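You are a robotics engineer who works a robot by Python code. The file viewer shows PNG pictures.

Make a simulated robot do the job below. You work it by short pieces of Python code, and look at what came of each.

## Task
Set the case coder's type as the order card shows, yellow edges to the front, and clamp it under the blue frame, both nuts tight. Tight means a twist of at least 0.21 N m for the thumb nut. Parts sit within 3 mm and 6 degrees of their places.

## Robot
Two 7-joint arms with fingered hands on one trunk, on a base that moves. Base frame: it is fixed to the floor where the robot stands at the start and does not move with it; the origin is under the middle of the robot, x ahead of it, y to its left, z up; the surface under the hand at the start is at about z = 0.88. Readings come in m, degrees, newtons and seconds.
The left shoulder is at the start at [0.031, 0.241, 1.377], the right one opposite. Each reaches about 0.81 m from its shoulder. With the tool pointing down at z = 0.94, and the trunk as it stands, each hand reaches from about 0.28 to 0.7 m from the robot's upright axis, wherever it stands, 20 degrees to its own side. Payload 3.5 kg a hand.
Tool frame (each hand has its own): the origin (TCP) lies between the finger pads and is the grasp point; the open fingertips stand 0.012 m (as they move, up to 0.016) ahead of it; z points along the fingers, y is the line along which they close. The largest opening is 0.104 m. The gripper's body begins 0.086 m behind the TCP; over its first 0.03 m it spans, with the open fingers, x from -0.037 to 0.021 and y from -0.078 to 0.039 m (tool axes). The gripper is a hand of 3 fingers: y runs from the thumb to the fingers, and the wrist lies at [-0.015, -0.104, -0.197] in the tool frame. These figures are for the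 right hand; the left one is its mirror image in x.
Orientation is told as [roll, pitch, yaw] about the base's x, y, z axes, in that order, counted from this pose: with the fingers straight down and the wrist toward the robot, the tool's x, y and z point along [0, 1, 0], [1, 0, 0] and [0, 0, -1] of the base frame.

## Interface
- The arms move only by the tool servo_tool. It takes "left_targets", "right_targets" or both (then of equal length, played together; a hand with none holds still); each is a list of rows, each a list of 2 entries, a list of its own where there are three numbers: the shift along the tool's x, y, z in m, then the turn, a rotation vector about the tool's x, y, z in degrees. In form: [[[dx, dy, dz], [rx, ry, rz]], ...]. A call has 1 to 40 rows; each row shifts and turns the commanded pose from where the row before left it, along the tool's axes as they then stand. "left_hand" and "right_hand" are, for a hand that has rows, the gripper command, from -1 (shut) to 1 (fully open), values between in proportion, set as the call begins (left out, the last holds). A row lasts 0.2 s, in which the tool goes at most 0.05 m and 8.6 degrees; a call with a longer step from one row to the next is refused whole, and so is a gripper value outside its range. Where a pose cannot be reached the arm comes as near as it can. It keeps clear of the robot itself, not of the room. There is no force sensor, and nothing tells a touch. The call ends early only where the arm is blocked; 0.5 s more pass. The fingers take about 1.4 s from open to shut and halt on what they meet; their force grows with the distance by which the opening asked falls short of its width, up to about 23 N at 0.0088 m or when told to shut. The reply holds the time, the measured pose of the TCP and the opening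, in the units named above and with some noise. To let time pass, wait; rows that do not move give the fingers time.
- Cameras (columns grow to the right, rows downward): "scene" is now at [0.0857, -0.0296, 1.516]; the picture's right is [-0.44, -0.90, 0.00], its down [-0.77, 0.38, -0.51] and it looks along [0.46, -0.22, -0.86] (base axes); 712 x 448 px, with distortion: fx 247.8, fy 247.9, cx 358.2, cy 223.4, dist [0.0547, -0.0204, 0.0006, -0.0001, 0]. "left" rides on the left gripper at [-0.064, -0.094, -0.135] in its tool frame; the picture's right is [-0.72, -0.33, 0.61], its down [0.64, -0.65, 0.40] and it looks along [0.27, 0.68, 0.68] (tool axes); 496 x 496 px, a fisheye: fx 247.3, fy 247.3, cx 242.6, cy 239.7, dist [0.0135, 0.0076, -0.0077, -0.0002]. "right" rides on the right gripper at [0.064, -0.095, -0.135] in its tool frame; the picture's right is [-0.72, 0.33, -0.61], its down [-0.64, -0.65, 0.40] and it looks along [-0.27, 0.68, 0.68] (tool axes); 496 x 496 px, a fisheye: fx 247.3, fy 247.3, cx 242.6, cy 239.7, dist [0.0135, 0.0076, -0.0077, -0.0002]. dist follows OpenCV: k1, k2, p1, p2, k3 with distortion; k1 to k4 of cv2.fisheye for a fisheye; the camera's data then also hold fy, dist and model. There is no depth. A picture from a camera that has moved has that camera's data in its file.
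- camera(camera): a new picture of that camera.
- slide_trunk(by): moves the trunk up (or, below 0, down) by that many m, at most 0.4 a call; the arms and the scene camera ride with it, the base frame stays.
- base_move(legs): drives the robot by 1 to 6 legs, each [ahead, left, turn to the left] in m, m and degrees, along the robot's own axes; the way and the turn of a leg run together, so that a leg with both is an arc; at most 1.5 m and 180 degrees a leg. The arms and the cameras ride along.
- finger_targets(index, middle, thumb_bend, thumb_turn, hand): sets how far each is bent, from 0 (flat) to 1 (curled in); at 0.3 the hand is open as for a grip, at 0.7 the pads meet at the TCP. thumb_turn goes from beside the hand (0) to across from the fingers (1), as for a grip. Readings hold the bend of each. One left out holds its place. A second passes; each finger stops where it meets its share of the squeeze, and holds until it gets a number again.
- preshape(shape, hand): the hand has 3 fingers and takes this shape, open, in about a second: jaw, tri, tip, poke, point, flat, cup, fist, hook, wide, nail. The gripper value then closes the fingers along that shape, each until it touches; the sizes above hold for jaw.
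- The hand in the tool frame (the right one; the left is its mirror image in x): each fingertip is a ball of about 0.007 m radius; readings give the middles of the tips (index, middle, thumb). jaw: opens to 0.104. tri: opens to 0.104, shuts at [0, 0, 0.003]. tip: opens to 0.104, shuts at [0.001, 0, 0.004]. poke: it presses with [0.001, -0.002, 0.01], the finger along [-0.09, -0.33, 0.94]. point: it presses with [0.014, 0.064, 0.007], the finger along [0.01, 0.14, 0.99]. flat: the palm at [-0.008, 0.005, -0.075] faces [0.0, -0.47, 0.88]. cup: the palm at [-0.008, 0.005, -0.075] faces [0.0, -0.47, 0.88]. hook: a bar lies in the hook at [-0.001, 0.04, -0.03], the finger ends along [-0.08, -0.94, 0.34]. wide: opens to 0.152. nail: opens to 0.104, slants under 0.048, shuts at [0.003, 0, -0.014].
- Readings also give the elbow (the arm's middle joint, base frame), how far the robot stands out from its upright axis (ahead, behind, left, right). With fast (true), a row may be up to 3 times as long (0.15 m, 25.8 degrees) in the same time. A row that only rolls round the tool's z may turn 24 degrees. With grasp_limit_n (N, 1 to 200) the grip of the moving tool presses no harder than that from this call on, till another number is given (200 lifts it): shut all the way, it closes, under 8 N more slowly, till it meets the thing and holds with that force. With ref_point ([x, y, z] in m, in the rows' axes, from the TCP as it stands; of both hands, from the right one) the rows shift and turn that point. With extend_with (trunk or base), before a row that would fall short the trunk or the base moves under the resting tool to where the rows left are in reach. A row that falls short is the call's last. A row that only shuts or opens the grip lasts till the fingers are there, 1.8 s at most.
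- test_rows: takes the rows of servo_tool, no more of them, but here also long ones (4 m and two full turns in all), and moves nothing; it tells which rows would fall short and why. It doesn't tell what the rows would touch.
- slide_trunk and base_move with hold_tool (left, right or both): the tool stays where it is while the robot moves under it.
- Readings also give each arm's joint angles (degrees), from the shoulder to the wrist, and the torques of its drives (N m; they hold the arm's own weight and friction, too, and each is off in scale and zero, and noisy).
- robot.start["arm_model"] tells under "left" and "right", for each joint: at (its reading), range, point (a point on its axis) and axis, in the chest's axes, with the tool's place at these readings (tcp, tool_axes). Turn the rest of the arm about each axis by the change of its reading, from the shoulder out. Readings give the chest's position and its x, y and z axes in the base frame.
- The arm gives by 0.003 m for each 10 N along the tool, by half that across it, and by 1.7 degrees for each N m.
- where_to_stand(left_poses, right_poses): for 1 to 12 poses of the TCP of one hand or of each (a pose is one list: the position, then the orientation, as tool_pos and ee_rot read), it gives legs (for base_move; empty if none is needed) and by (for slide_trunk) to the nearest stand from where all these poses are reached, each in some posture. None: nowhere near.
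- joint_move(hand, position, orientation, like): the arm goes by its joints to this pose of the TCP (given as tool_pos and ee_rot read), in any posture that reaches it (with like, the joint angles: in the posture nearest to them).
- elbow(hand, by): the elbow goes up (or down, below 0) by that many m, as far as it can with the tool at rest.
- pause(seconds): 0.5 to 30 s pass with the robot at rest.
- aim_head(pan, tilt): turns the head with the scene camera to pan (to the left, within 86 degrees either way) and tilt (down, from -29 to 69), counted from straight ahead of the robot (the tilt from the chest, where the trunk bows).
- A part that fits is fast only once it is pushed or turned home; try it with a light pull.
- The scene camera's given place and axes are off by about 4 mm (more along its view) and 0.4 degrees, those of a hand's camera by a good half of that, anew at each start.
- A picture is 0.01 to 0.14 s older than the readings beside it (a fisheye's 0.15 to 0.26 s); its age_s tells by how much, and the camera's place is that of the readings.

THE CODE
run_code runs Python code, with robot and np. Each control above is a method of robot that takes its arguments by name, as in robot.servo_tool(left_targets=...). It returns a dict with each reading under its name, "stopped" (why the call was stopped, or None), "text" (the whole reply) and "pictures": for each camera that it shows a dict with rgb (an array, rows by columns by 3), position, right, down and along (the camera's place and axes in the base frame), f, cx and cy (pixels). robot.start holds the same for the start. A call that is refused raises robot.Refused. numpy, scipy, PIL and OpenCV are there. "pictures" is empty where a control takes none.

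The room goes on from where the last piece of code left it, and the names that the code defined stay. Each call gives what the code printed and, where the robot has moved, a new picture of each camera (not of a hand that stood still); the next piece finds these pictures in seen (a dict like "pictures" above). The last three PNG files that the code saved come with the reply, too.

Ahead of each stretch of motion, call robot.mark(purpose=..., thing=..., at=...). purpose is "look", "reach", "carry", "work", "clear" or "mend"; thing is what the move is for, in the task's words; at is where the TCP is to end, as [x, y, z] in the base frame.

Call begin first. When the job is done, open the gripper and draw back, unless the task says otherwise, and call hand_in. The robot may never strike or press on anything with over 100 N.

Request:
begin()

```text
The code runs in /workdir/runs/start0.
clock: 0.0
left_tool_pos: [0.4708, -0.0187, 1.1719]
left_ee_rot: [0.0, 0.0, 0.0]
left_width: 0.1038
left_shape: jaw
left_bend: [0.3, 0.3, 0.3, 0.97]
left_fingertips: [[-0.0056, 0.0583, 0.0029], [0.0108, 0.059, 0.0041], [0.0004, -0.0589, 0.0023]]
left_joint angles: [44.8, -11.4, -38.8, 100.9, -5.5, -112.7, 37.8]
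left_joint torques: [10.55, -7.46, 2.36, 4.06, -0.36, 0.34, 0.05]
left_elbow: [0.2476, 0.1651, 1.1769]
right_tool_pos: [0.3737, -0.426, 1.1987]
right_ee_rot: [0.0, 0.0, 0.0]
right_width: 0.1037
right_shape: jaw
right_bend: [0.3, 0.3, 0.3, 0.97]
right_fingertips: [[0.0058, 0.0583, 0.003], [-0.0108, 0.0589, 0.0041], [-0.0004, -0.0591, 0.0022]]
right_joint angles: [-4.2, 142.0, -29.1, 126.6, 69.9, -3.8, 63.8]
right_joint torques: [5.86, 7.49, 2.76, -2.59, 0.02, 0.28, 0.1]
right_elbow: [0.0816, -0.439, 1.6008]
trunk travel left (down, up): [-0.471, 0.283]
robot x, y, heading: [0.0004, 0.0005, 0.1]
stands out: [0.546, 0.24, 0.303, 0.512]
chest position: [0.011, 0.0004, 1.3783]
chest axes: [[0.9995, 0.0, -0.0313], [0.0, 1.0, 0.0], [0.0313, 0.0, 0.9995]]
head pan, tilt: [-25.9, 59.4]
at 0 s; pictures: scene, right, left
```

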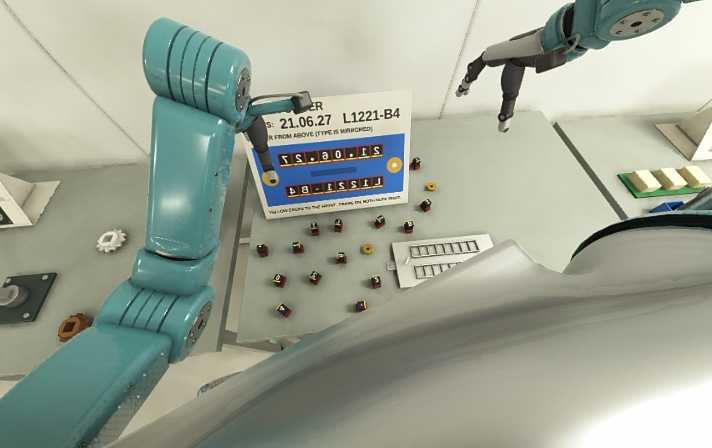

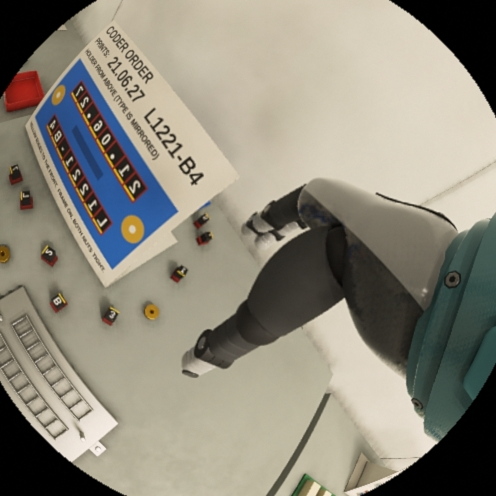

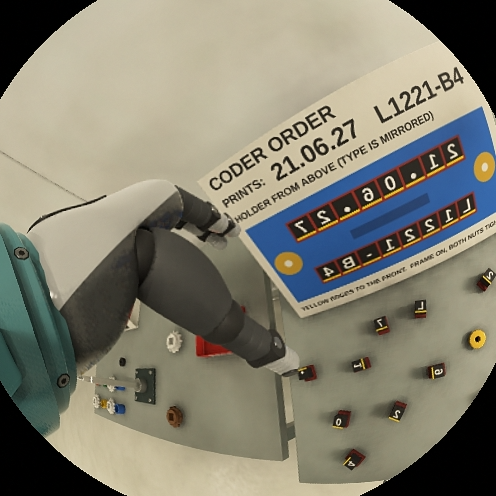

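```python
import cv2, json
from PIL import Image
s=robot.start
print(s.keys())
for k,v in s['pictures'].items():
    print(k,{a:(b if a!='rgb' else b.shape) for a,b in v.items()})
print(json.dumps(s['arm_model'],default=lambda o:o.tolist()))
def up(rgb,box,k,name):
    im=Image.fromarray(rgb).crop(box); im=im.resize((int(im.width*k),int(im.height*k)),Image.LANCZOS); im.save(name)
up(s['pictures']['scene']['rgb'],(230,80,560,340),4,'a.png')
up(s['pictures']['left']['rgb'],(190,40,496,496),3,'b.png')
up(s['pictures']['right']['rgb'],(0,20,280,480),3,'c.png')
```

```text
dict_keys(['stopped', 'text', 'clock', 'left_tool_pos', 'left_ee_rot', 'left_width', 'left_shape', 'left_bend', 'left_fingertips', 'left_joint angles', 'left_joint torques', 'left_elbow', 'right_tool_pos', 'right_ee_rot', 'right_width', 'right_shape', 'right_bend', 'right_fingertips', 'right_joint angles', 'right_joint torques', 'right_elbow', 'trunk travel left (down, up)', 'robot x, y, heading', 'stands out', 'chest position', 'chest axes', 'head pan, tilt', 'pictures', 'arm_model'])
scene {'position': array([ 0.0857, -0.0296,  1.516 ]), 'right': array([-0.4366, -0.8997,  0.    ]), 'down': array([-0.7746,  0.3759, -0.5086]), 'along': array([ 0.4576, -0.2221, -0.861 ]), 'f': 247.8, 'cx': 358.2, 'cy': 223.4, 'fy': 247.9, 'dist': array([ 0.0547, -0.0204,  0.0006, -0.0001,  0.    ]), 'model': 'radial', 'age_s': 0.047, 'rgb': (448, 712, 3)}
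right {'position': array([ 0.2791, -0.3614,  1.3334]), 'right': array([ 0.3267, -0.719 ,  0.6134]), 'down': array([-0.6524, -0.6412, -0.404 ]), 'along': array([ 0.6839, -0.2682, -0.6785]), 'f': 247.3, 'cx': 242.6, 'cy': 239.7, 'fy': 247.3, 'dist': array([ 0.0135,  0.0076, -0.0077, -0.0002]), 'model': 'fisheye', 'age_s': 0.24, 'rgb': (496, 496, 3)}
left {'position': array([ 0.3759, -0.0819,  1.3066]), 'right': array([-0.3263, -0.7183, -0.6146]), 'down': array([-0.6527,  0.6414, -0.4031]), 'along': array([ 0.6837,  0.2696, -0.6781]), 'f': 247.3, 'cx': 242.6, 'cy': 239.7, 'fy': 247.3, 'dist': array([ 0.0135,  0.0076, -0.0077, -0.0002]), 'model': 'fisheye', 'age_s': 0.189, 'rgb': (496, 496, 3)}
{"left": {"at": [44.81, -11.45, -38.77, 100.9, -5.5, -112.74, 37.78], "range": [[-66.0, 170.0], [-23.0, 147.0], [-147.0, 147.0], [2.0, 144.0], [-164.0, 164.0], [-115.0, 115.0], [-172.0, 172.0]], "point": [[0.02, 0.1735, 0.0], [0.02, 0.2405, 0.0], [0.0825, 0.2226, -0.0629], [0.2417, 0.163, -0.1914], [0.2928, 0.1037, -0.14], [0.3546, -0.0032, 0.0034], [0.3891, -0.0032, -0.0395]], "axis": [[0.0, -1.0, 0.0], [0.7094, 0.0, 0.7048], [-0.6908, 0.1985, 0.6953], [-0.5533, -0.7641, -0.3316], [-0.3265, 0.5652, -0.7576], [-0.4773, -0.7904, -0.3839], [-0.6262, -0.0005, 0.7797]], "slides": [false, false, false, false, false, false, false], "tcp": [0.4651, -0.0182, -0.1905], "tool_axes": [[-0.0004, 1.0, 0.0004], [0.9995, 0.0004, 0.0309], [0.0309, 0.0004, -0.9995]]}, "right": {"at": [-4.19, 142.02, -29.07, 126.6, 69.88, -3.81, 63.82], "range": [[-66.0, 170.0], [-23.0, 147.0], [-147.0, 147.0], [2.0, 144.0], [-164.0, 164.0], [-115.0, 115.0], [-172.0, 172.0]], "point": [[0.02, -0.1735, 0.0], [0.02, -0.2405, 0.0], [0.0252, -0.2962, 0.0711], [0.0618, -0.4371, 0.2267], [0.1354, -0.4526, 0.171], [0.258, -0.4413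, 0.0272], [0.2925, -0.4413, -0.0157]], "axis": [[0.0, -1.0, 0.0], [-0.9973, 0.0, 0.073], [0.0576, -0.6154, 0.7861], [0.5239, 0.6889, 0.5009], [0.6479, 0.0595, -0.7594], [0.6995, -0.4412, 0.5622], [0.6264, -0.0001, -0.7795]], "slides": [false, false, false, false, false, false, false], "tcp": [0.3686, -0.4262, -0.1667], "tool_axes": [[0.0001, 1.0, -0.0001], [0.9995, -0.0001, 0.0312], [0.0312, -0.0001, -0.9995]]}}
at 0 s; pictures: a.png, b.png, c.png
```

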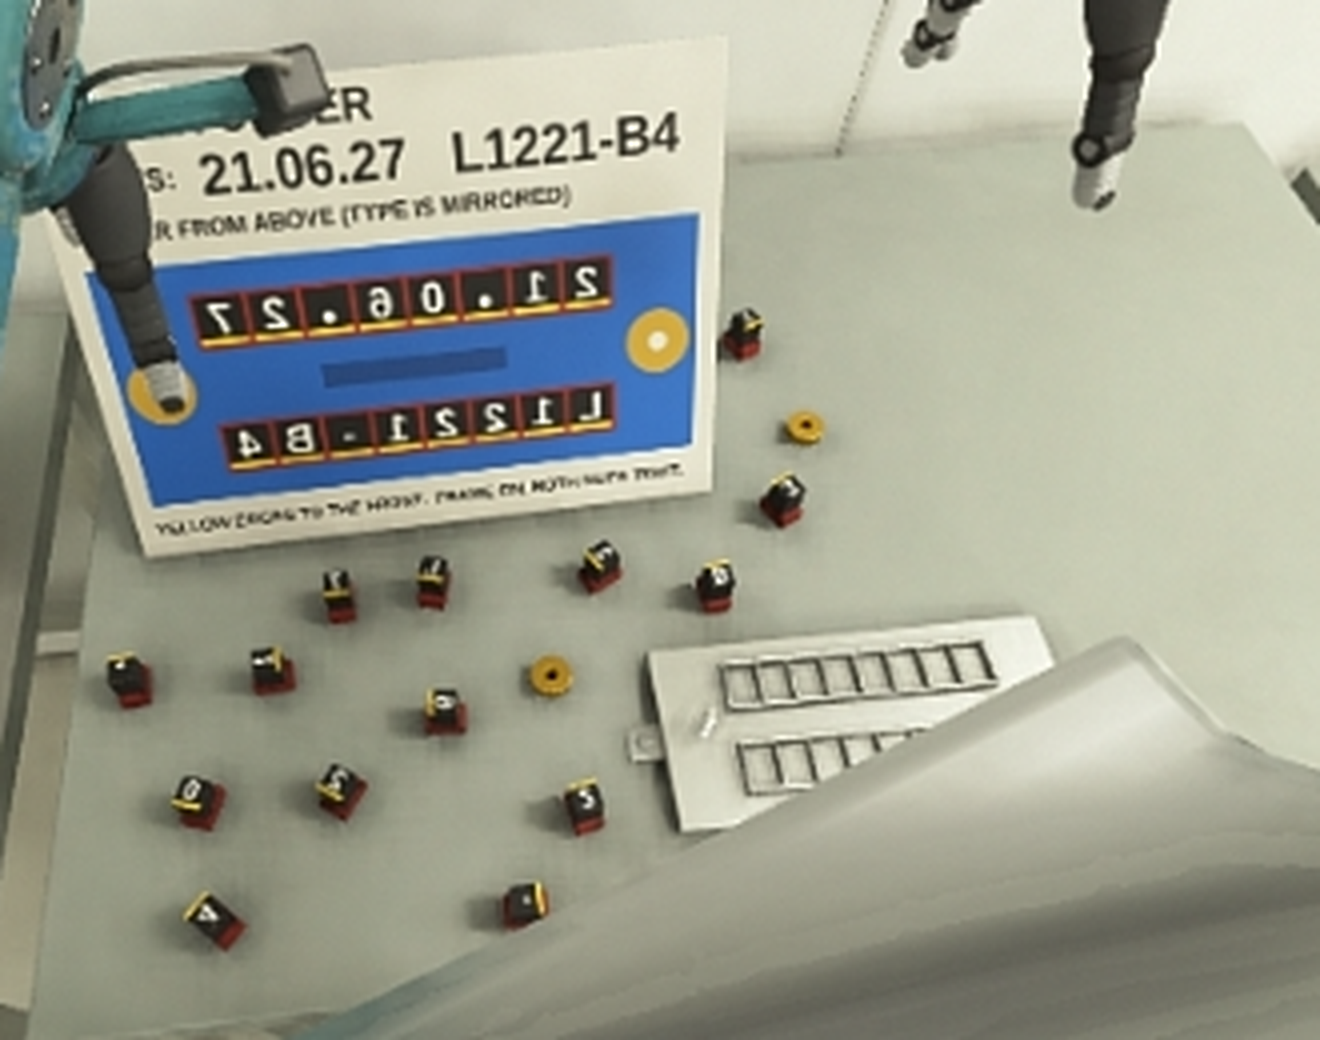

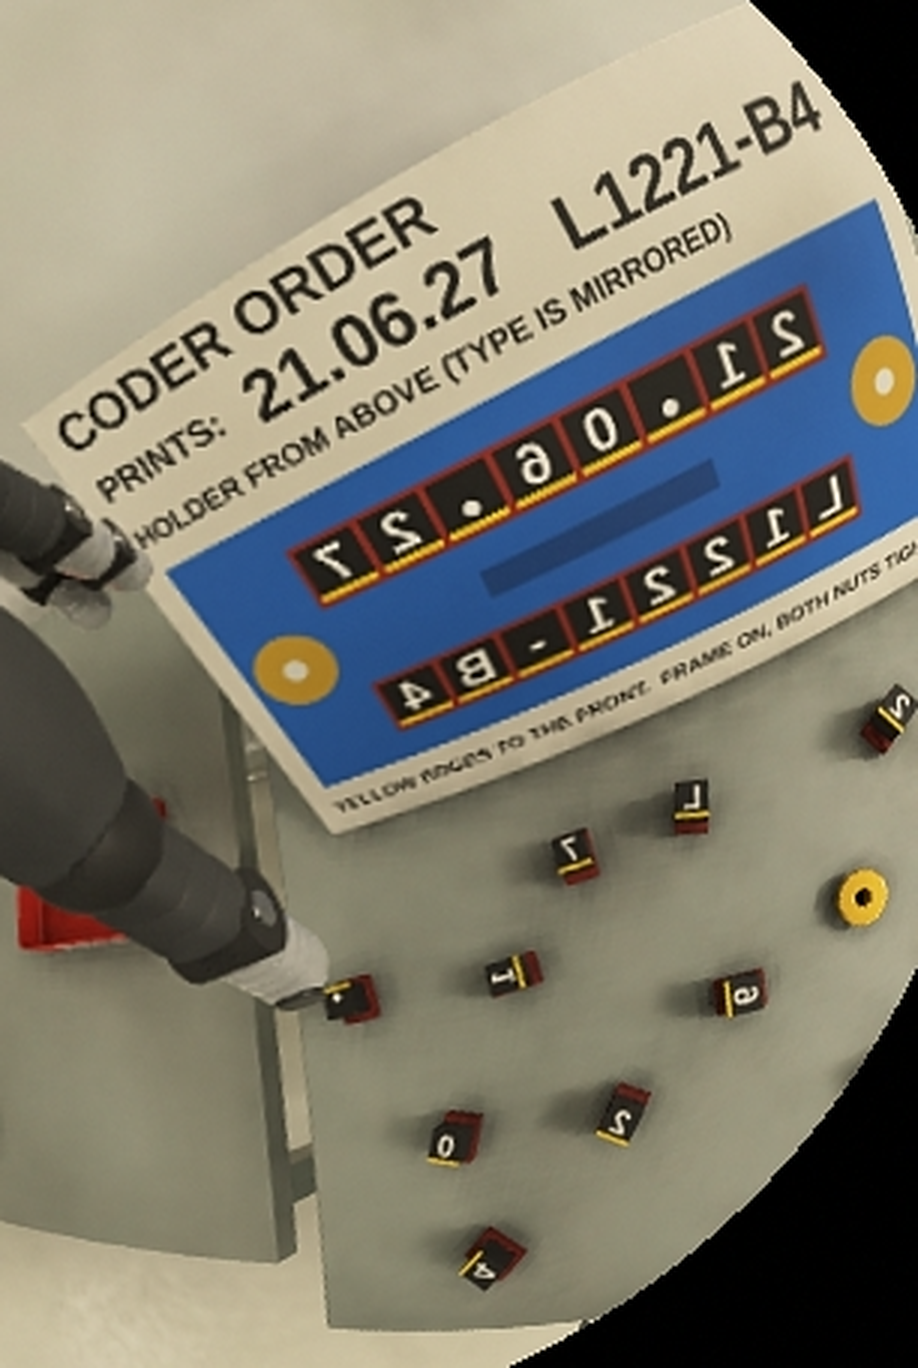

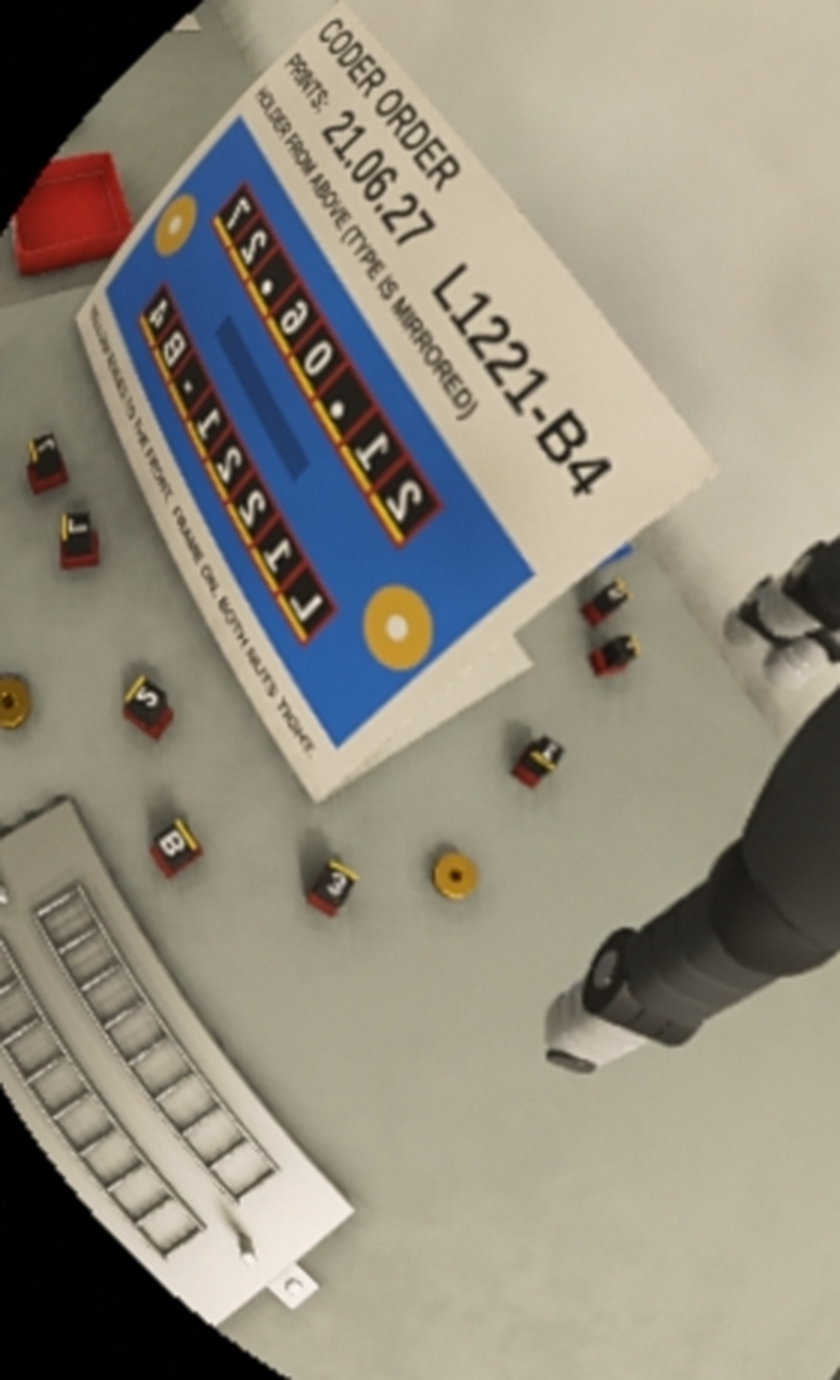

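```python
from scipy.spatial.transform import Rotation as Rot
def proj(c,P):
    P=np.asarray(P,float); sh=P.shape[:-1]; d=P.reshape(-1,3)-np.asarray(c['position'])
    X=d@np.asarray(c['right']);Y=d@np.asarray(c['down']);Z=d@np.asarray(c['along'])
    k=c['dist']
    if c['model']=='fisheye':
        r=np.hypot(X,Y)+1e-12; t=np.arctan2(r,Z); td=t*(1+k[0]*t**2+k[1]*t**4+k[2]*t**6+k[3]*t**8)
        u=c['f']*td*X/r+c['cx']; v=c['fy']*td*Y/r+c['cy']
        bad=t>1.35
    else:
        x=X/Z;y=Y/Z;r2=x*x+y*y;g=1+k[0]*r2+k[1]*r2**2+k[4]*r2**3
        u=c['f']*(x*g+2*k[2]*x*y+k[3]*(r2+2*x*x))+c['cx']; v=c['fy']*(y*g+k[2]*(r2+2*y*y)+2*k[3]*x*y)+c['cy']
        bad=(Z<=0)|(r2>3.6)
    u[bad]=-999;v[bad]=-999
    return np.stack([u,v],-1).reshape(sh+(2,))
def ray(c,uv):
    uv=np.asarray(uv,float).reshape(-1,1,2)
    K=np.array([[c['f'],0,c['cx']],[0,c['fy'],c['cy']],[0,0,1]])
    if c['model']=='fisheye':
        xd=(uv[:,0,0]-c['cx'])/c['f']; yd=(uv[:,0,1]-c['cy'])/c['fy']; td=np.hypot(xd,yd)+1e-12; t=td.copy(); k=c['dist']
        for _ in range(20): t=td/(1+k[0]*t**2+k[1]*t**4+k[2]*t**6+k[3]*t**8)
        d=np.stack([np.sin(t)*xd/td,np.sin(t)*yd/td,np.cos(t)],-1)
    else:
        n=cv2.undistortPointsIter(uv,K,np.asarray(c['dist']),None,None,(3,100,1e-9))[:,0]; d=np.c_[n,np.ones(len(n))]
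    D=d@np.array([c['right'],c['down'],c['along']]); return D/np.linalg.norm(D,axis=1,keepdims=True)
def onz(c,uv,z):
    D=ray(c,uv); p=np.asarray(c['position']); return (p+D*((z-p[2])/D[:,2])[:,None]).squeeze()
def tri(obs):
    A=np.zeros((3,3));b=np.zeros(3)
    for c,uv in obs:
        d=ray(c,uv)[0];M=np.eye(3)-np.outer(d,d);A+=M;b+=M@np.asarray(c['position'])
    P=np.linalg.solve(A,b)
    return P,[np.round(proj(c,P)-uv,1) for c,uv in obs]
from PIL import ImageDraw
def top(c,z,x0,x1,y0,y1,res=0.0005,name=None,grid=0.05,marks=()):
    xs=np.arange(x1,x0,-res);ys=np.arange(y1,y0,-res)
    P=np.stack(np.broadcast_arrays(xs[:,None],ys[None,:],z),-1)
    uv=proj(c,P).astype(np.float32)
    im=cv2.remap(c['rgb'],uv[...,0],uv[...,1],cv2.INTER_CUBIC)
    if name:
        I=Image.fromarray(im);d=ImageDraw.Draw(I)
        if grid:
            for x in np.arange(np.ceil(x0/grid)*grid,x1,grid):
                r=(x1-x)/res; d.line([(0,r),(12,r)],fill=(255,0,255)); d.text((14,r-5),'%.3f'%x,fill=(255,0,255))
                for y in np.arange(np.ceil(y0/grid)*grid,y1,grid):
                    q=(y1-y)/res; d.line([(q-3,r),(q+3,r)],fill=(255,0,255)); d.line([(q,r-3),(q,r+3)],fill=(255,0,255))
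            for y in np.arange(np.ceil(y0/grid)*grid,y1,grid):
                q=(y1-y)/res; d.text((q-12,2),'%.3f'%y,fill=(255,0,255))
        for m in marks:
            m=np.asarray(m).reshape(-1,np.asarray(m).shape[-1]); pts=[((y1-p[1])/res,(x1-p[0])/res) for p in m]
            if len(pts)==1: q,r=pts[0]; d.ellipse([q-3,r-3,q+3,r+3],outline=(0,255,255))
            else: d.line(pts+[pts[0]],fill=(0,255,255))
        I.save(name)
    return im
S0=s['pictures']
for n,f in zip(['scene','left','right'],'abc'):
    top(S0[n],0.88,0.1,0.8,-0.65,0.2,res=0.0007,name=f+'.png')
# triangulate the nuts
print(tri([(S0['scene'],(230+551/4-.5,80+676/4-.5)),(S0['left'],(190+862/3-.5,40+897/3-.5)),(S0['right'],(8/3-.5,20+702/3-.5))]))
print(tri([(S0['scene'],(230+805/4-.5,80+425/4-.5)),(S0['right'],(455/3-.5,20+875/3-.5))]))
```

```text
(array([ 0.32729479, -0.17102231,  0.90523872]), [array([-1.,  1.]), array([2.8, 0.2]), array([ 1.8, -1.7])])
(array([ 0.41367017, -0.42916251,  0.93753523]), [array([0.6, 0.4]), array([ 0.3, -1.3])])
at 0 s; pictures: a.png, b.png, c.png
```

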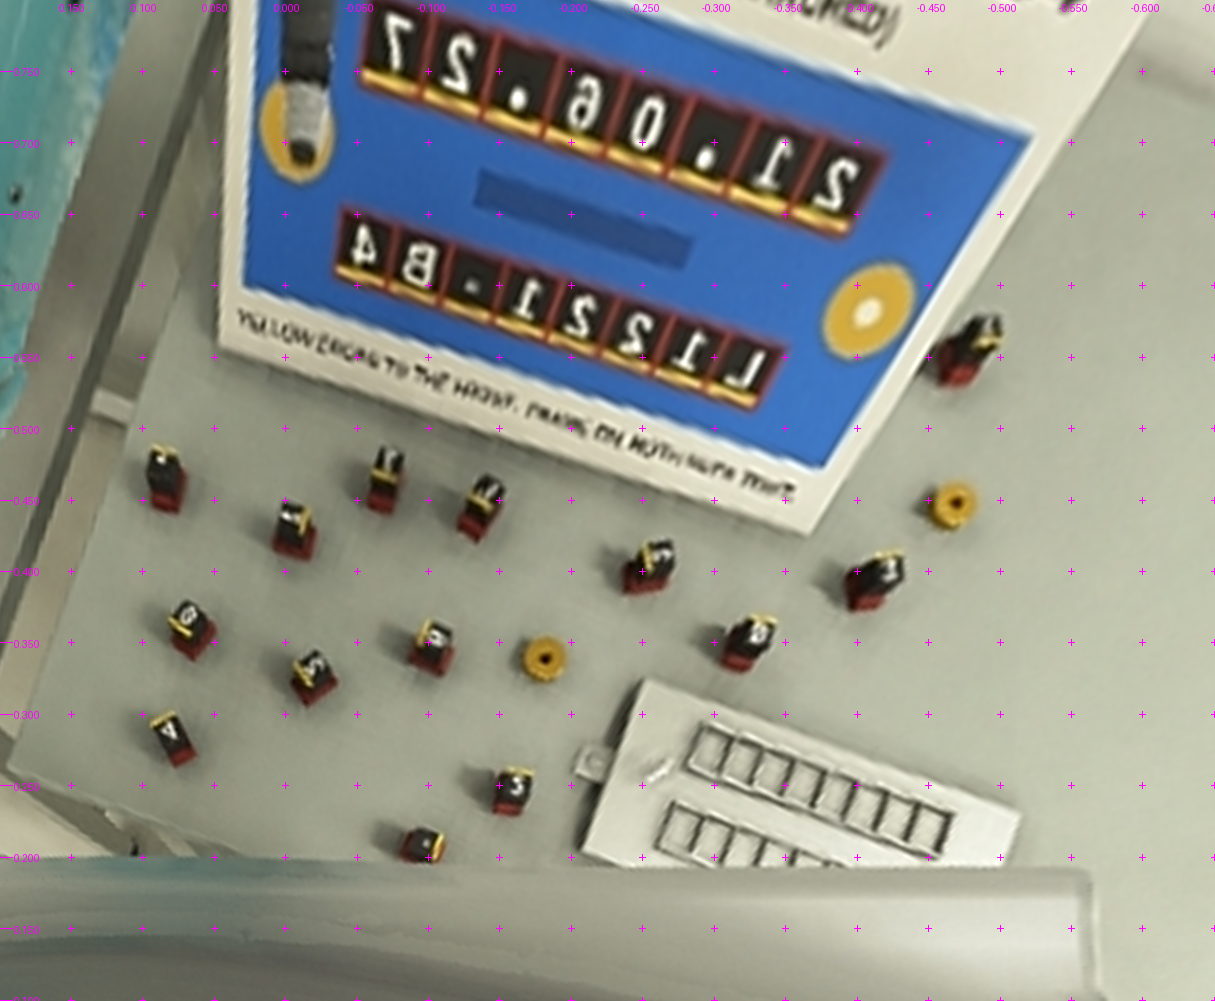

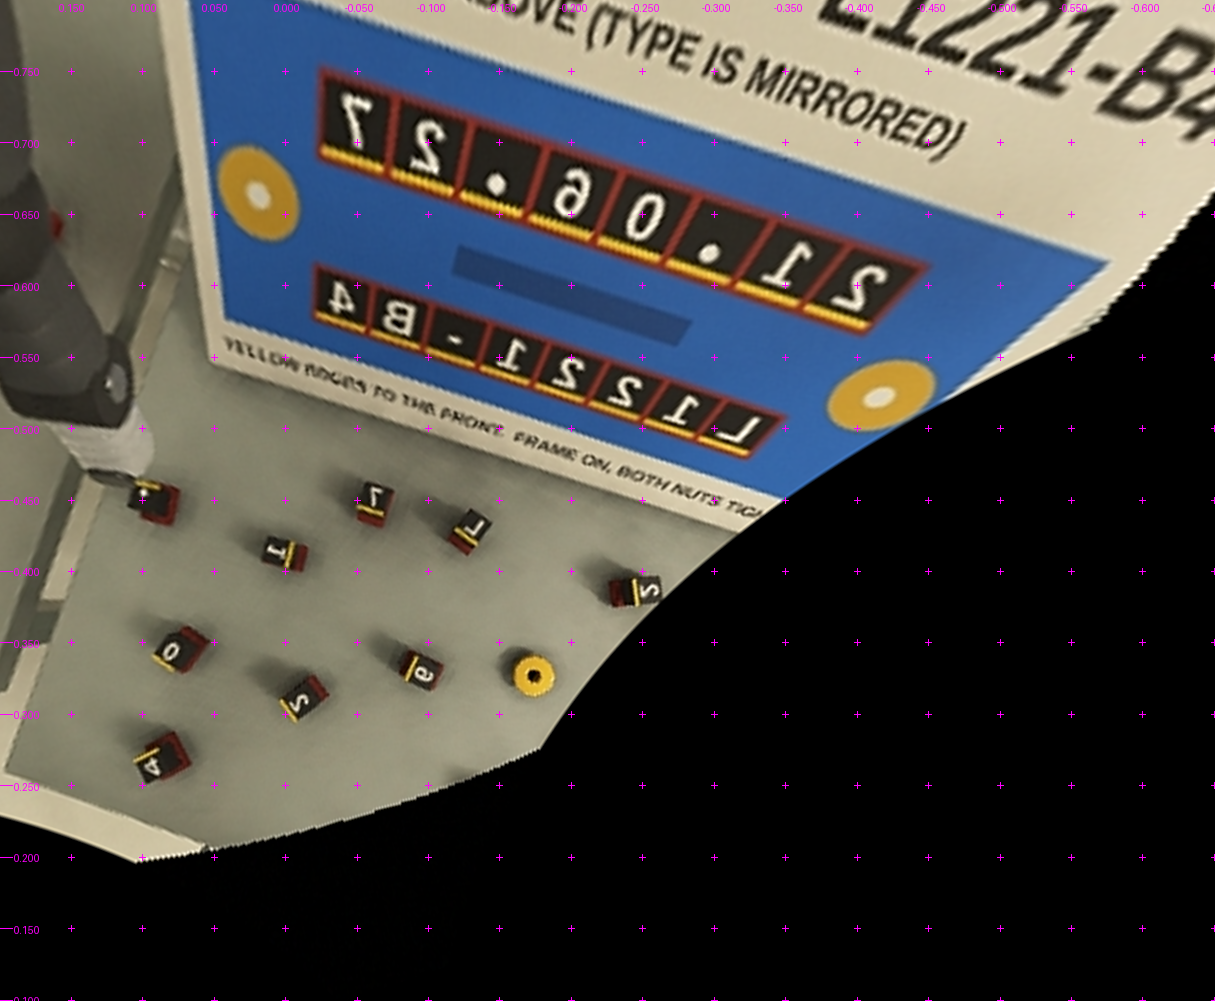

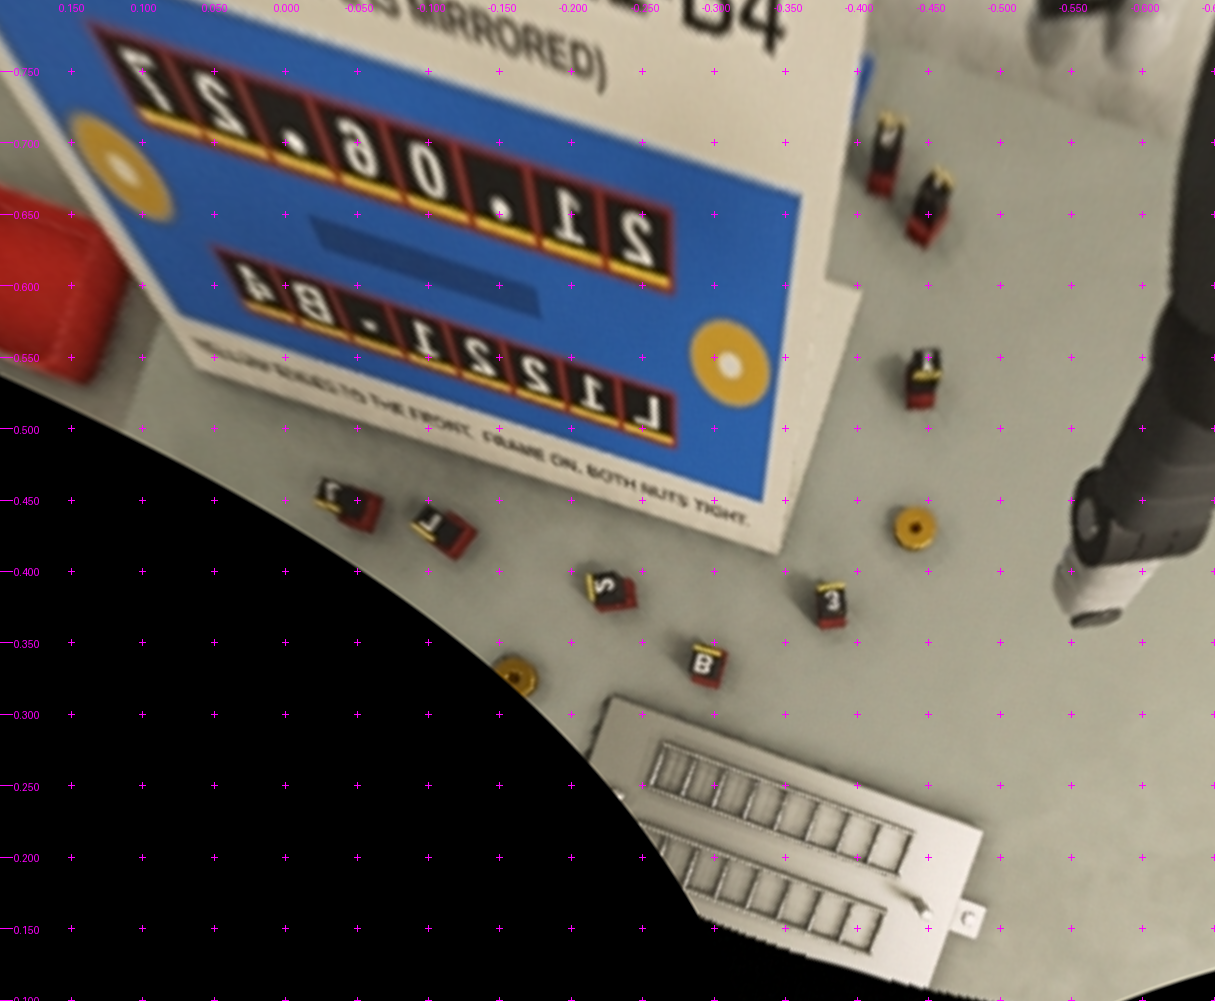

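```python
sc=lambda x,y:(S0['scene'],(230+x/4-.5,80+y/4-.5))
lf=lambda x,y:(S0['left'],(190+x/3-.5,40+y/3-.5))
rt=lambda x,y:(S0['right'],(x/3-.5,20+y/3-.5))
for n,o in dict(TR=[sc(727,36),rt(719,471)],TL=[lf(20,425),rt(340,0)],BL=[sc(146,556),lf(333,833),rt(76,320)],BR=[sc(712,490),rt(317,801)],
   nutR=[sc(657,341),lf(884,381),rt(397,627)],nutL=[lf(295,669),rt(175,224)],tablecorner=[sc(27,1040),lf(330,1328)],
   seven=[sc(338,580),lf(571,849),rt(46,446)],L=[sc(432,567),lf(692,797),rt(76,526)],holdTL=[sc(648,652),rt(68,797)],holdTR=[sc(1033,616),rt(353,1211)]).items():
    P,e=tri(o);print(n,P.round(4),e)
print(robot.where_to_stand(right_poses=[[0.70,-0.35,0.93,0,0,-18]]))
```

```text
TR [ 0.5403 -0.3894  1.1639] [array([0.2, 3.8]), array([ 4.7, -4.1])]
TL [0.674  0.0015 1.1522] [array([1.2, 1.3]), array([ 0.9, -0.9])]
BL [0.5376 0.0447 0.9011] [array([0.6, 1.7]), array([1.2, 0.4]), array([ 1.9, -2.6])]
BR [ 0.4024 -0.3447  0.9219] [array([0.4, 0.3]), array([ 0.2, -0.8])]
nutR [ 0.4788 -0.3251  1.0034] [array([-1.5,  2.6]), array([ 2.7, -2.1]), array([ 2.8, -2.2])]
nutL [ 0.5805 -0.0088  0.999 ] [array([1. , 1.9]), array([ 1.4, -0.9])]
tablecorner [0.2635 0.1884 0.8932] [array([0.2, 0. ]), array([-0.3, -0. ])]
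seven [ 0.4411 -0.0678  0.9329] [array([-0.3,  1.5]), array([ 2.5, -0.3]), array([ 1.6, -2.4])]
L [ 0.4228 -0.1289  0.9323] [array([-0.4,  1.6]), array([ 2.8, -0.1]), array([ 2.1, -2.7])]
holdTL [ 0.3106 -0.2382  0.9183] [array([0.2, 0.1]), array([ 0.1, -0.3])]
holdTR [ 0.2219 -0.4756  0.9278] [array([-1.1, -0.3]), array([0.4, 1.6])]
{'stopped': None, 'text': 'legs: [[0.0, -0.075, 0.0], [0.0, 0.0, 15.0]]\nby: -0.2', 'legs': [[0.0, -0.075, 0.0], [0.0, 0.0, 15.0]], 'by': -0.2, 'pictures': {}}
at 0 s; pictures: scene
```

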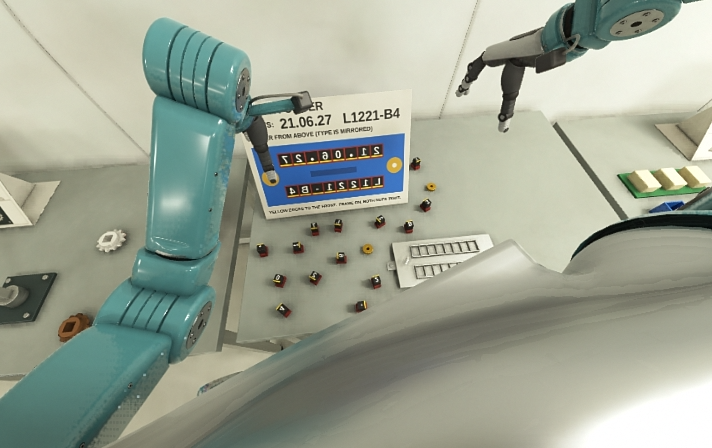

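```python
from scipy.optimize import least_squares
AM=s['arm_model']
R0=np.array([[0,1,0],[1,0,0],[0,0,-1.]]).T
def Rm(rpy): return Rot.from_euler('xyz',rpy,degrees=True).as_matrix()@R0
def rpy_of(R): return Rot.from_matrix(R@R0.T).as_euler('xyz',degrees=True)
def rod(a,t):
    K=np.array([[0,-a[2],a[1]],[a[2],0,-a[0]],[-a[1],a[0],0]]); return np.eye(3)+np.sin(t)*K+(1-np.cos(t))*K@K
ARM={}
for h in AM:
    m=AM[h]; ax=np.array(m['axis'],float); ax/=np.linalg.norm(ax,axis=1,keepdims=True)
    U,_,V=np.linalg.svd(np.array(m['tool_axes']).T)
    ARM[h]=dict(at=np.array(m['at']),rng=np.array(m['range']),pt=np.array(m['point']),ax=ax,tcp=np.array(m['tcp']),R=U@V)
def fk(h,q):
    m=ARM[h];R=np.eye(3);t=np.zeros(3);pts=[];axs=[]
    for i in range(7):
        pts.append(R@m['pt'][i]+t);axs.append(R@m['ax'][i])
        Ri=rod(m['ax'][i],np.radians(q[i]-m['at'][i])); t=t+R@(m['pt'][i]-Ri@m['pt'][i]); R=R@Ri
    return R@m['tcp']+t,R@m['R'],np.array(pts),np.array(axs)
def ik(h,p,R,q0,it=60,marg=3):
    q=np.array(q0,float);lo=ARM[h]['rng'][:,0]+marg;hi=ARM[h]['rng'][:,1]-marg
    for k in range(it):
        P,Q,pts,axs=fk(h,q)
        e=np.r_[p-P,0.3*Rot.from_matrix(R@Q.T).as_rotvec()]
        if np.linalg.norm(e)<2e-4: return q,True
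        J=np.vstack([np.cross(axs,P-pts).T,0.3*axs.T])
        free=np.ones(7,bool)
        for _ in range(3):
            Jf=J*free; dq=np.degrees(Jf.T@np.linalg.solve(Jf@Jf.T+2e-4*np.eye(6),e))
            blk=((q<=lo+1e-6)&(dq<0))|((q>=hi-1e-6)&(dq>0))
            if not (blk&free).any(): break
            free&=~blk
        mx=np.abs(dq).max()
        if mx>20: dq*=20/mx
        q=np.clip(q+dq,lo,hi)
    return q,False
# rough self-clearance in chest axes: trunk as a box, elbow and wrist outside
def selfok(pts,P):
    for a,b in [(pts[3],pts[5]),(pts[5],P)]:
        for t in np.linspace(0,1,5):
            x=a+(b-a)*t
            d=np.linalg.norm(np.maximum(np.abs(x[:2]-[0,0])-[0.11,0.14],0))
            if d<0.055 and x[2]<0.15: return False
    return True
rng=np.random.default_rng(0)
def sols(h,p,R,n=10):
    out=[]
    for k in range(n):
        q0=ARM[h]['rng'][:,0]+(ARM[h]['rng'][:,1]-ARM[h]['rng'][:,0])*rng.uniform(0.15,0.85,7)
        q,ok=ik(h,p,R,q0,40)
        if ok:
            P,_,pts,_=fk(h,q)
            if selfok(pts,P): out.append(q)
    return out
import time;t0=time.time()
for dz in [-0.45,-0.30]:
  print('tcp below chest',dz)
  for xy in [(0.3,0.1),(0.3,-0.1),(0.3,-0.3),(0.42,0.2),(0.42,0),(0.42,-0.2),(0.55,0),(0.55,-0.3),(0.7,-0.2)]:
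    print(xy,''.join('#' if sols('right',np.r_[xy,dz],Rm([0,0,y]),6) else '.' for y in range(-180,181,30)))
print(time.time()-t0)
for h in ARM: print(np.linalg.norm(np.diff(ARM[h]['pt'],axis=0),axis=1))
```

```text
tcp below chest -0.45
(0.3, 0.1) .....#.#####.
(0.3, -0.1) ######.######
(0.3, -0.3) #############
(0.42, 0.2) .......##....
(0.42, 0) ....#######..
(0.42, -0.2) #############
(0.55, 0) .....####....
(0.55, -0.3) ...######....
(0.7, -0.2) .............
tcp below chest -0.3
(0.3, 0.1) #....########
(0.3, -0.1) ####.#..#####
(0.3, -0.3) ##.#...######
(0.42, 0.2) .......###...
(0.42, 0) #..##########
(0.42, -0.2) #############
(0.55, 0) ....######...
(0.55, -0.3) ..########...
(0.7, -0.2) .............
45.032843589782715
[0.067      0.09046032 0.21309399 0.09364646 0.18923639 0.05505143]
[0.067      0.09046955 0.21308151 0.09359327 0.18930634 0.05505143]
at 0 s; pictures: none, as the robot has not moved
```

```python
from scipy.spatial.transform import Slerp
TH=-18.5
def T2B(u,v,z=None):
    c,s_=np.cos(np.radians(TH)),np.sin(np.radians(TH)); p=[c*u-s_*v,s_*u+c*v]
    return np.array(p if z is None else p+[z])
def B2T(p):
    c,s_=np.cos(np.radians(TH)),np.sin(np.radians(TH)); return np.r_[c*p[0]+s_*p[1],-s_*p[0]+c*p[1],p[2:]]
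st=dict(s)   # last readings
def upd(r):
    for k,v in r.items():
        if k not in('pictures','text'): st[k]=v
    if r.get('stopped'): print('STOPPED',r['stopped'])
    return r
def pose(h): return np.array(st[h+'_tool_pos'],float),Rm(st[h+'_ee_rot'])
def rows_from(p,R,poses):
    rows=[]
    for P,Q in poses:
        rows.append([(R.T@(P-p)).tolist(),np.degrees(Rot.from_matrix(R.T@Q).as_rotvec()).tolist()]); p,R=P,Q
    return rows
def seg(p,R,P,Q,step=0.04,ang=8.0,n=None,ease=False):
    rv=Rot.from_matrix(Q@R.T).as_rotvec()
    if n is None: n=max(1,int(np.ceil(max(np.linalg.norm(P-p)/step,np.degrees(np.linalg.norm(rv))/ang)-1e-9)))
    return [(p+(P-p)*t,Rot.from_rotvec(rv*t).as_matrix()@R) for t in np.arange(1,n+1)/n]
p,R=pose('right')
ps=seg(p,R,T2B(0.60,-0.35,1.10),Rm([0,0,TH+72]))
print(len(ps)); print(robot.test_rows(right_targets=rows_from(p,R,ps))['text'])
for u,v,y in [(0.76,-0.185,90),(0.74,-0.22,60),(0.775,-0.02,90),(0.775,-0.02,0),(0.62,-0.26,18)]:
    print(u,v,y,robot.where_to_stand(right_poses=[list(T2B(u,v,0.915))+[0,0,TH+y]])['text'].replace('\n',' '))
```

```text
7
every row is in reach
right fingertips at the last pose, as now bent (base frame): [[0.488, -0.472, 1.097], [0.503, -0.482, 1.096], [0.424, -0.57, 1.098]]
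0.76 -0.185 90 legs: [[0.0, -0.225, 0.0], [0.0, 0.0, 60.0]] by: -0.1
0.74 -0.22 60 legs: [[0.0, -0.075, 0.0], [0.0, 0.0, 30.0]] by: -0.2
0.775 -0.02 90 legs: [[0.0, -0.225, 0.0], [0.0, 0.0, 60.0]] by: -0.1
0.775 -0.02 0 legs: [[0.0, 0.0, 30.0]] by: -0.2
0.62 -0.26 18 legs: [] by: -0.1
at 0 s; pictures: scene
```

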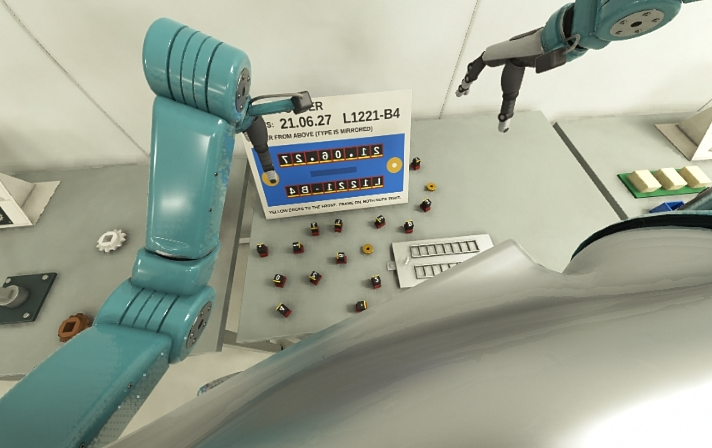

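```python
LOG=[]
def snap(cam,n=4,tag=None):
    rs=[robot.camera(camera=cam) for _ in range(n)]
    cs=[r['pictures'][cam] for r in rs]; c=dict(cs[-1])
    c['rgb']=np.clip(np.mean([x['rgb'].astype(np.float32) for x in cs],0)+.5,0,255).astype(np.uint8)
    c['position']=np.mean([x['position'] for x in cs],0)
    M=np.mean([[x['right'],x['down'],x['along']] for x in cs],0);U,_,V=np.linalg.svd(M);M=U@V
    c['right'],c['down'],c['along']=M
    c['cam']=cam;c['tag']=tag;c['psd']=np.std([x['position'] for x in cs],0)
    c['keys']=list(rs[-1].keys())
    for h in('left','right'):
        if h+'_tool_pos' in rs[-1]:
            c[h+'_p']=np.mean([r[h+'_tool_pos'] for r in rs],0); c[h+'_R']=Rot.from_matrix([Rm(r[h+'_ee_rot']) for r in rs]).mean().as_matrix()
    upd(rs[-1]); LOG.append(c); return c
A={n:snap(n,4,'start') for n in('scene','left','right')}
for n in A: print(n,A[n]['position'],A[n]['psd'],A[n]['keys'])
robot.mark(purpose='look',thing='type and blue frame hidden behind the order card',at=list(T2B(0.60,-0.35,1.10)))
p,R=pose('right')
r=upd(robot.servo_tool(right_targets=rows_from(p,R,seg(p,R,T2B(0.60,-0.35,1.10),Rm([0,0,TH+72])))))
print(r['text'])
c1=snap('right',4,'look1')
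up(c1['rgb'],(0,0,496,496),2.5,'a.png')
top(c1,0.90,0.4,0.9,-0.6,0.1,res=0.0006,name='b.png')
```

```text
scene [ 0.0857 -0.0296  1.516 ] [0. 0. 0.] ['stopped', 'text', 'taken', 'pictures']
left [ 0.3759 -0.0819  1.3066] [0. 0. 0.] ['stopped', 'text', 'taken', 'pictures']
right [ 0.2791 -0.3614  1.3334] [0. 0. 0.] ['stopped', 'text', 'taken', 'pictures']
clock: 1.9
left_tool_pos: [0.4711, -0.0189, 1.1719]
left_ee_rot: [0.0, 0.0, 0.0]
left_width: 0.1038
left_shape: jaw
left_bend: [0.3, 0.3, 0.3, 0.97]
left_fingertips: [[-0.0056, 0.0583, 0.0029], [0.0108, 0.059, 0.0041], [0.0004, -0.0589, 0.0023]]
left_joint angles: [44.9, -11.5, -38.8, 100.9, -5.5, -112.8, 37.8]
left_joint torques: [10.64, -8.07, 2.15, 3.76, -0.34, 0.38, 0.06]
left_elbow: [0.2476, 0.1651, 1.1769]
right_tool_pos: [0.4578, -0.5225, 1.1013]
right_ee_rot: [0.3, 0.2, 53.7]
right_width: 0.1037
right_shape: jaw
right_bend: [0.3, 0.3, 0.3, 0.97]
right_fingertips: [[0.0058, 0.0583, 0.003], [-0.0108, 0.0589, 0.0041], [-0.0004, -0.0591, 0.0022]]
right_joint angles: [-61.3, 133.3, -8.8, 56.1, 28.9, 62.4, 64.8]
right_joint torques: [11.69, 4.31, 1.14, -3.31, 0.55, 0.23, 0.04]
right_elbow: [0.2285, -0.4643, 1.4416]
right joints allow a turn about the tool's z of: [180.0, 0.0]
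trunk travel left (down, up): [-0.471, 0.283]
robot x, y, heading: [0.0004, 0.0005, 0.1]
stands out: [0.546, 0.24, 0.303, 0.674]
chest position: [0.0113, 0.0003, 1.3779]
chest axes: [[0.9995, -0.0001, -0.0316], [0.0001, 1.0, 0.0001], [0.0316, -0.0001, 0.9995]]
head pan, tilt: [-25.9, 59.4]
at 2 s; pictures: scene, right, a.png, b.png
```

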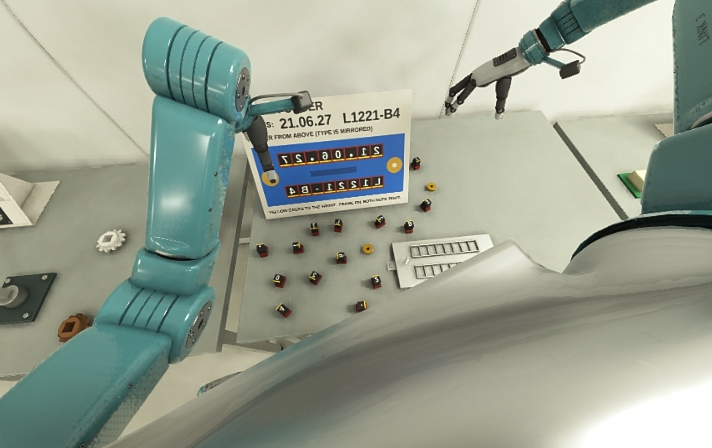

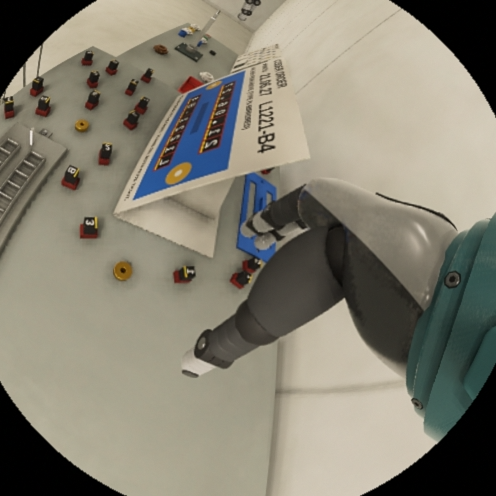

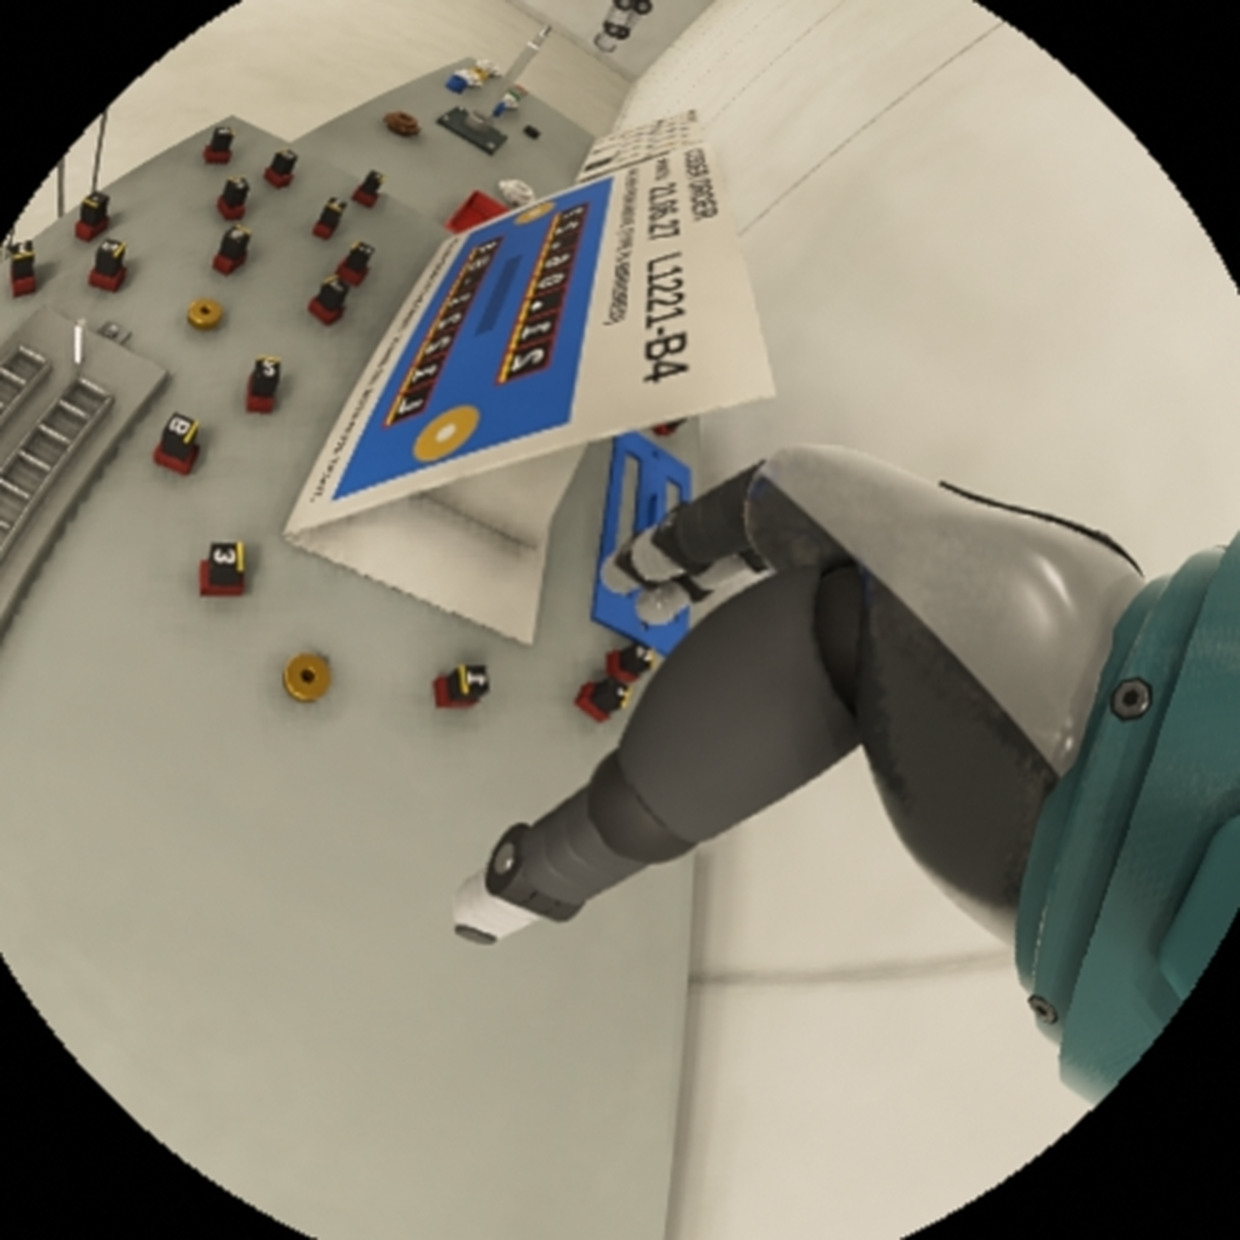

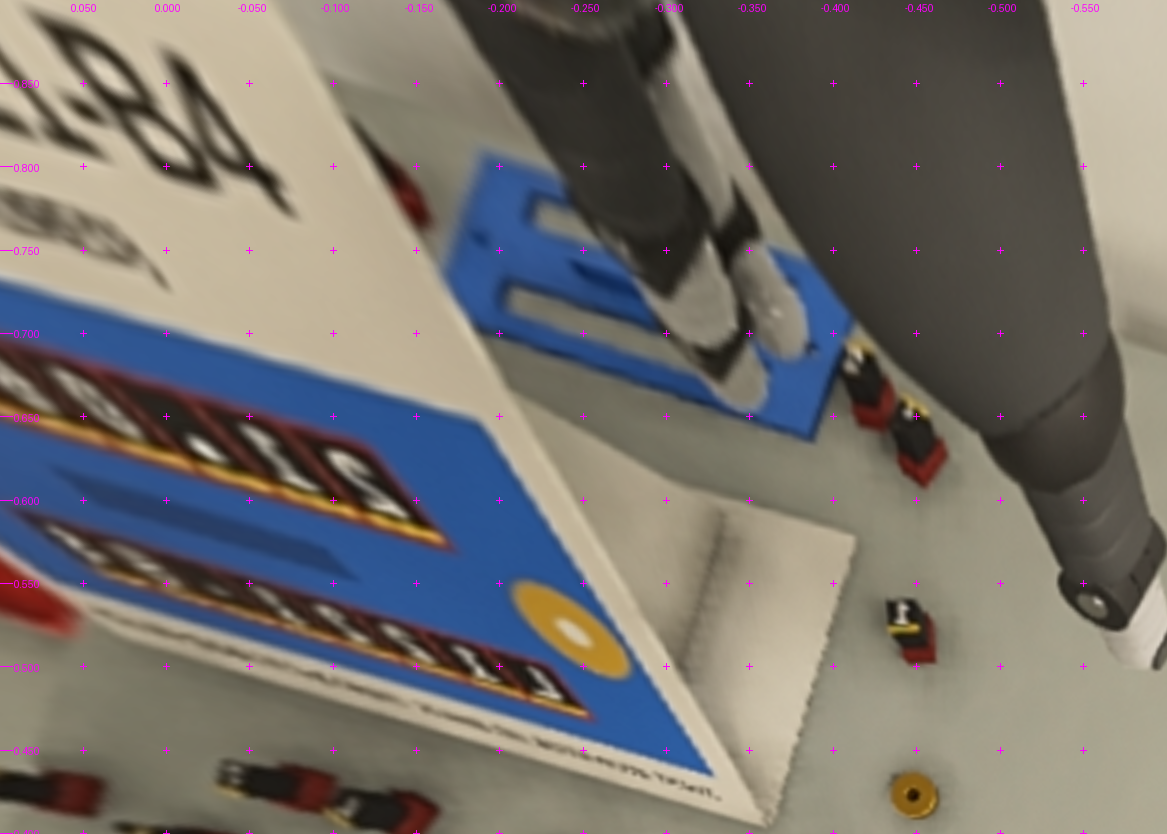

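```python
top(c1,0.93,0.1,0.5,-0.45,0.15,res=0.0005,name='a.png')
up(c1['rgb'],(0,40,130,190),8,'b.png')
up(c1['rgb'],(165,150,295,300),8,'c.png')
print(c1['position'],c1['along'])
```

```text
[ 0.3518 -0.5608  1.2351] [ 0.6181114   0.39111777 -0.68188356]
at 2 s; pictures: a.png, b.png, c.png
```

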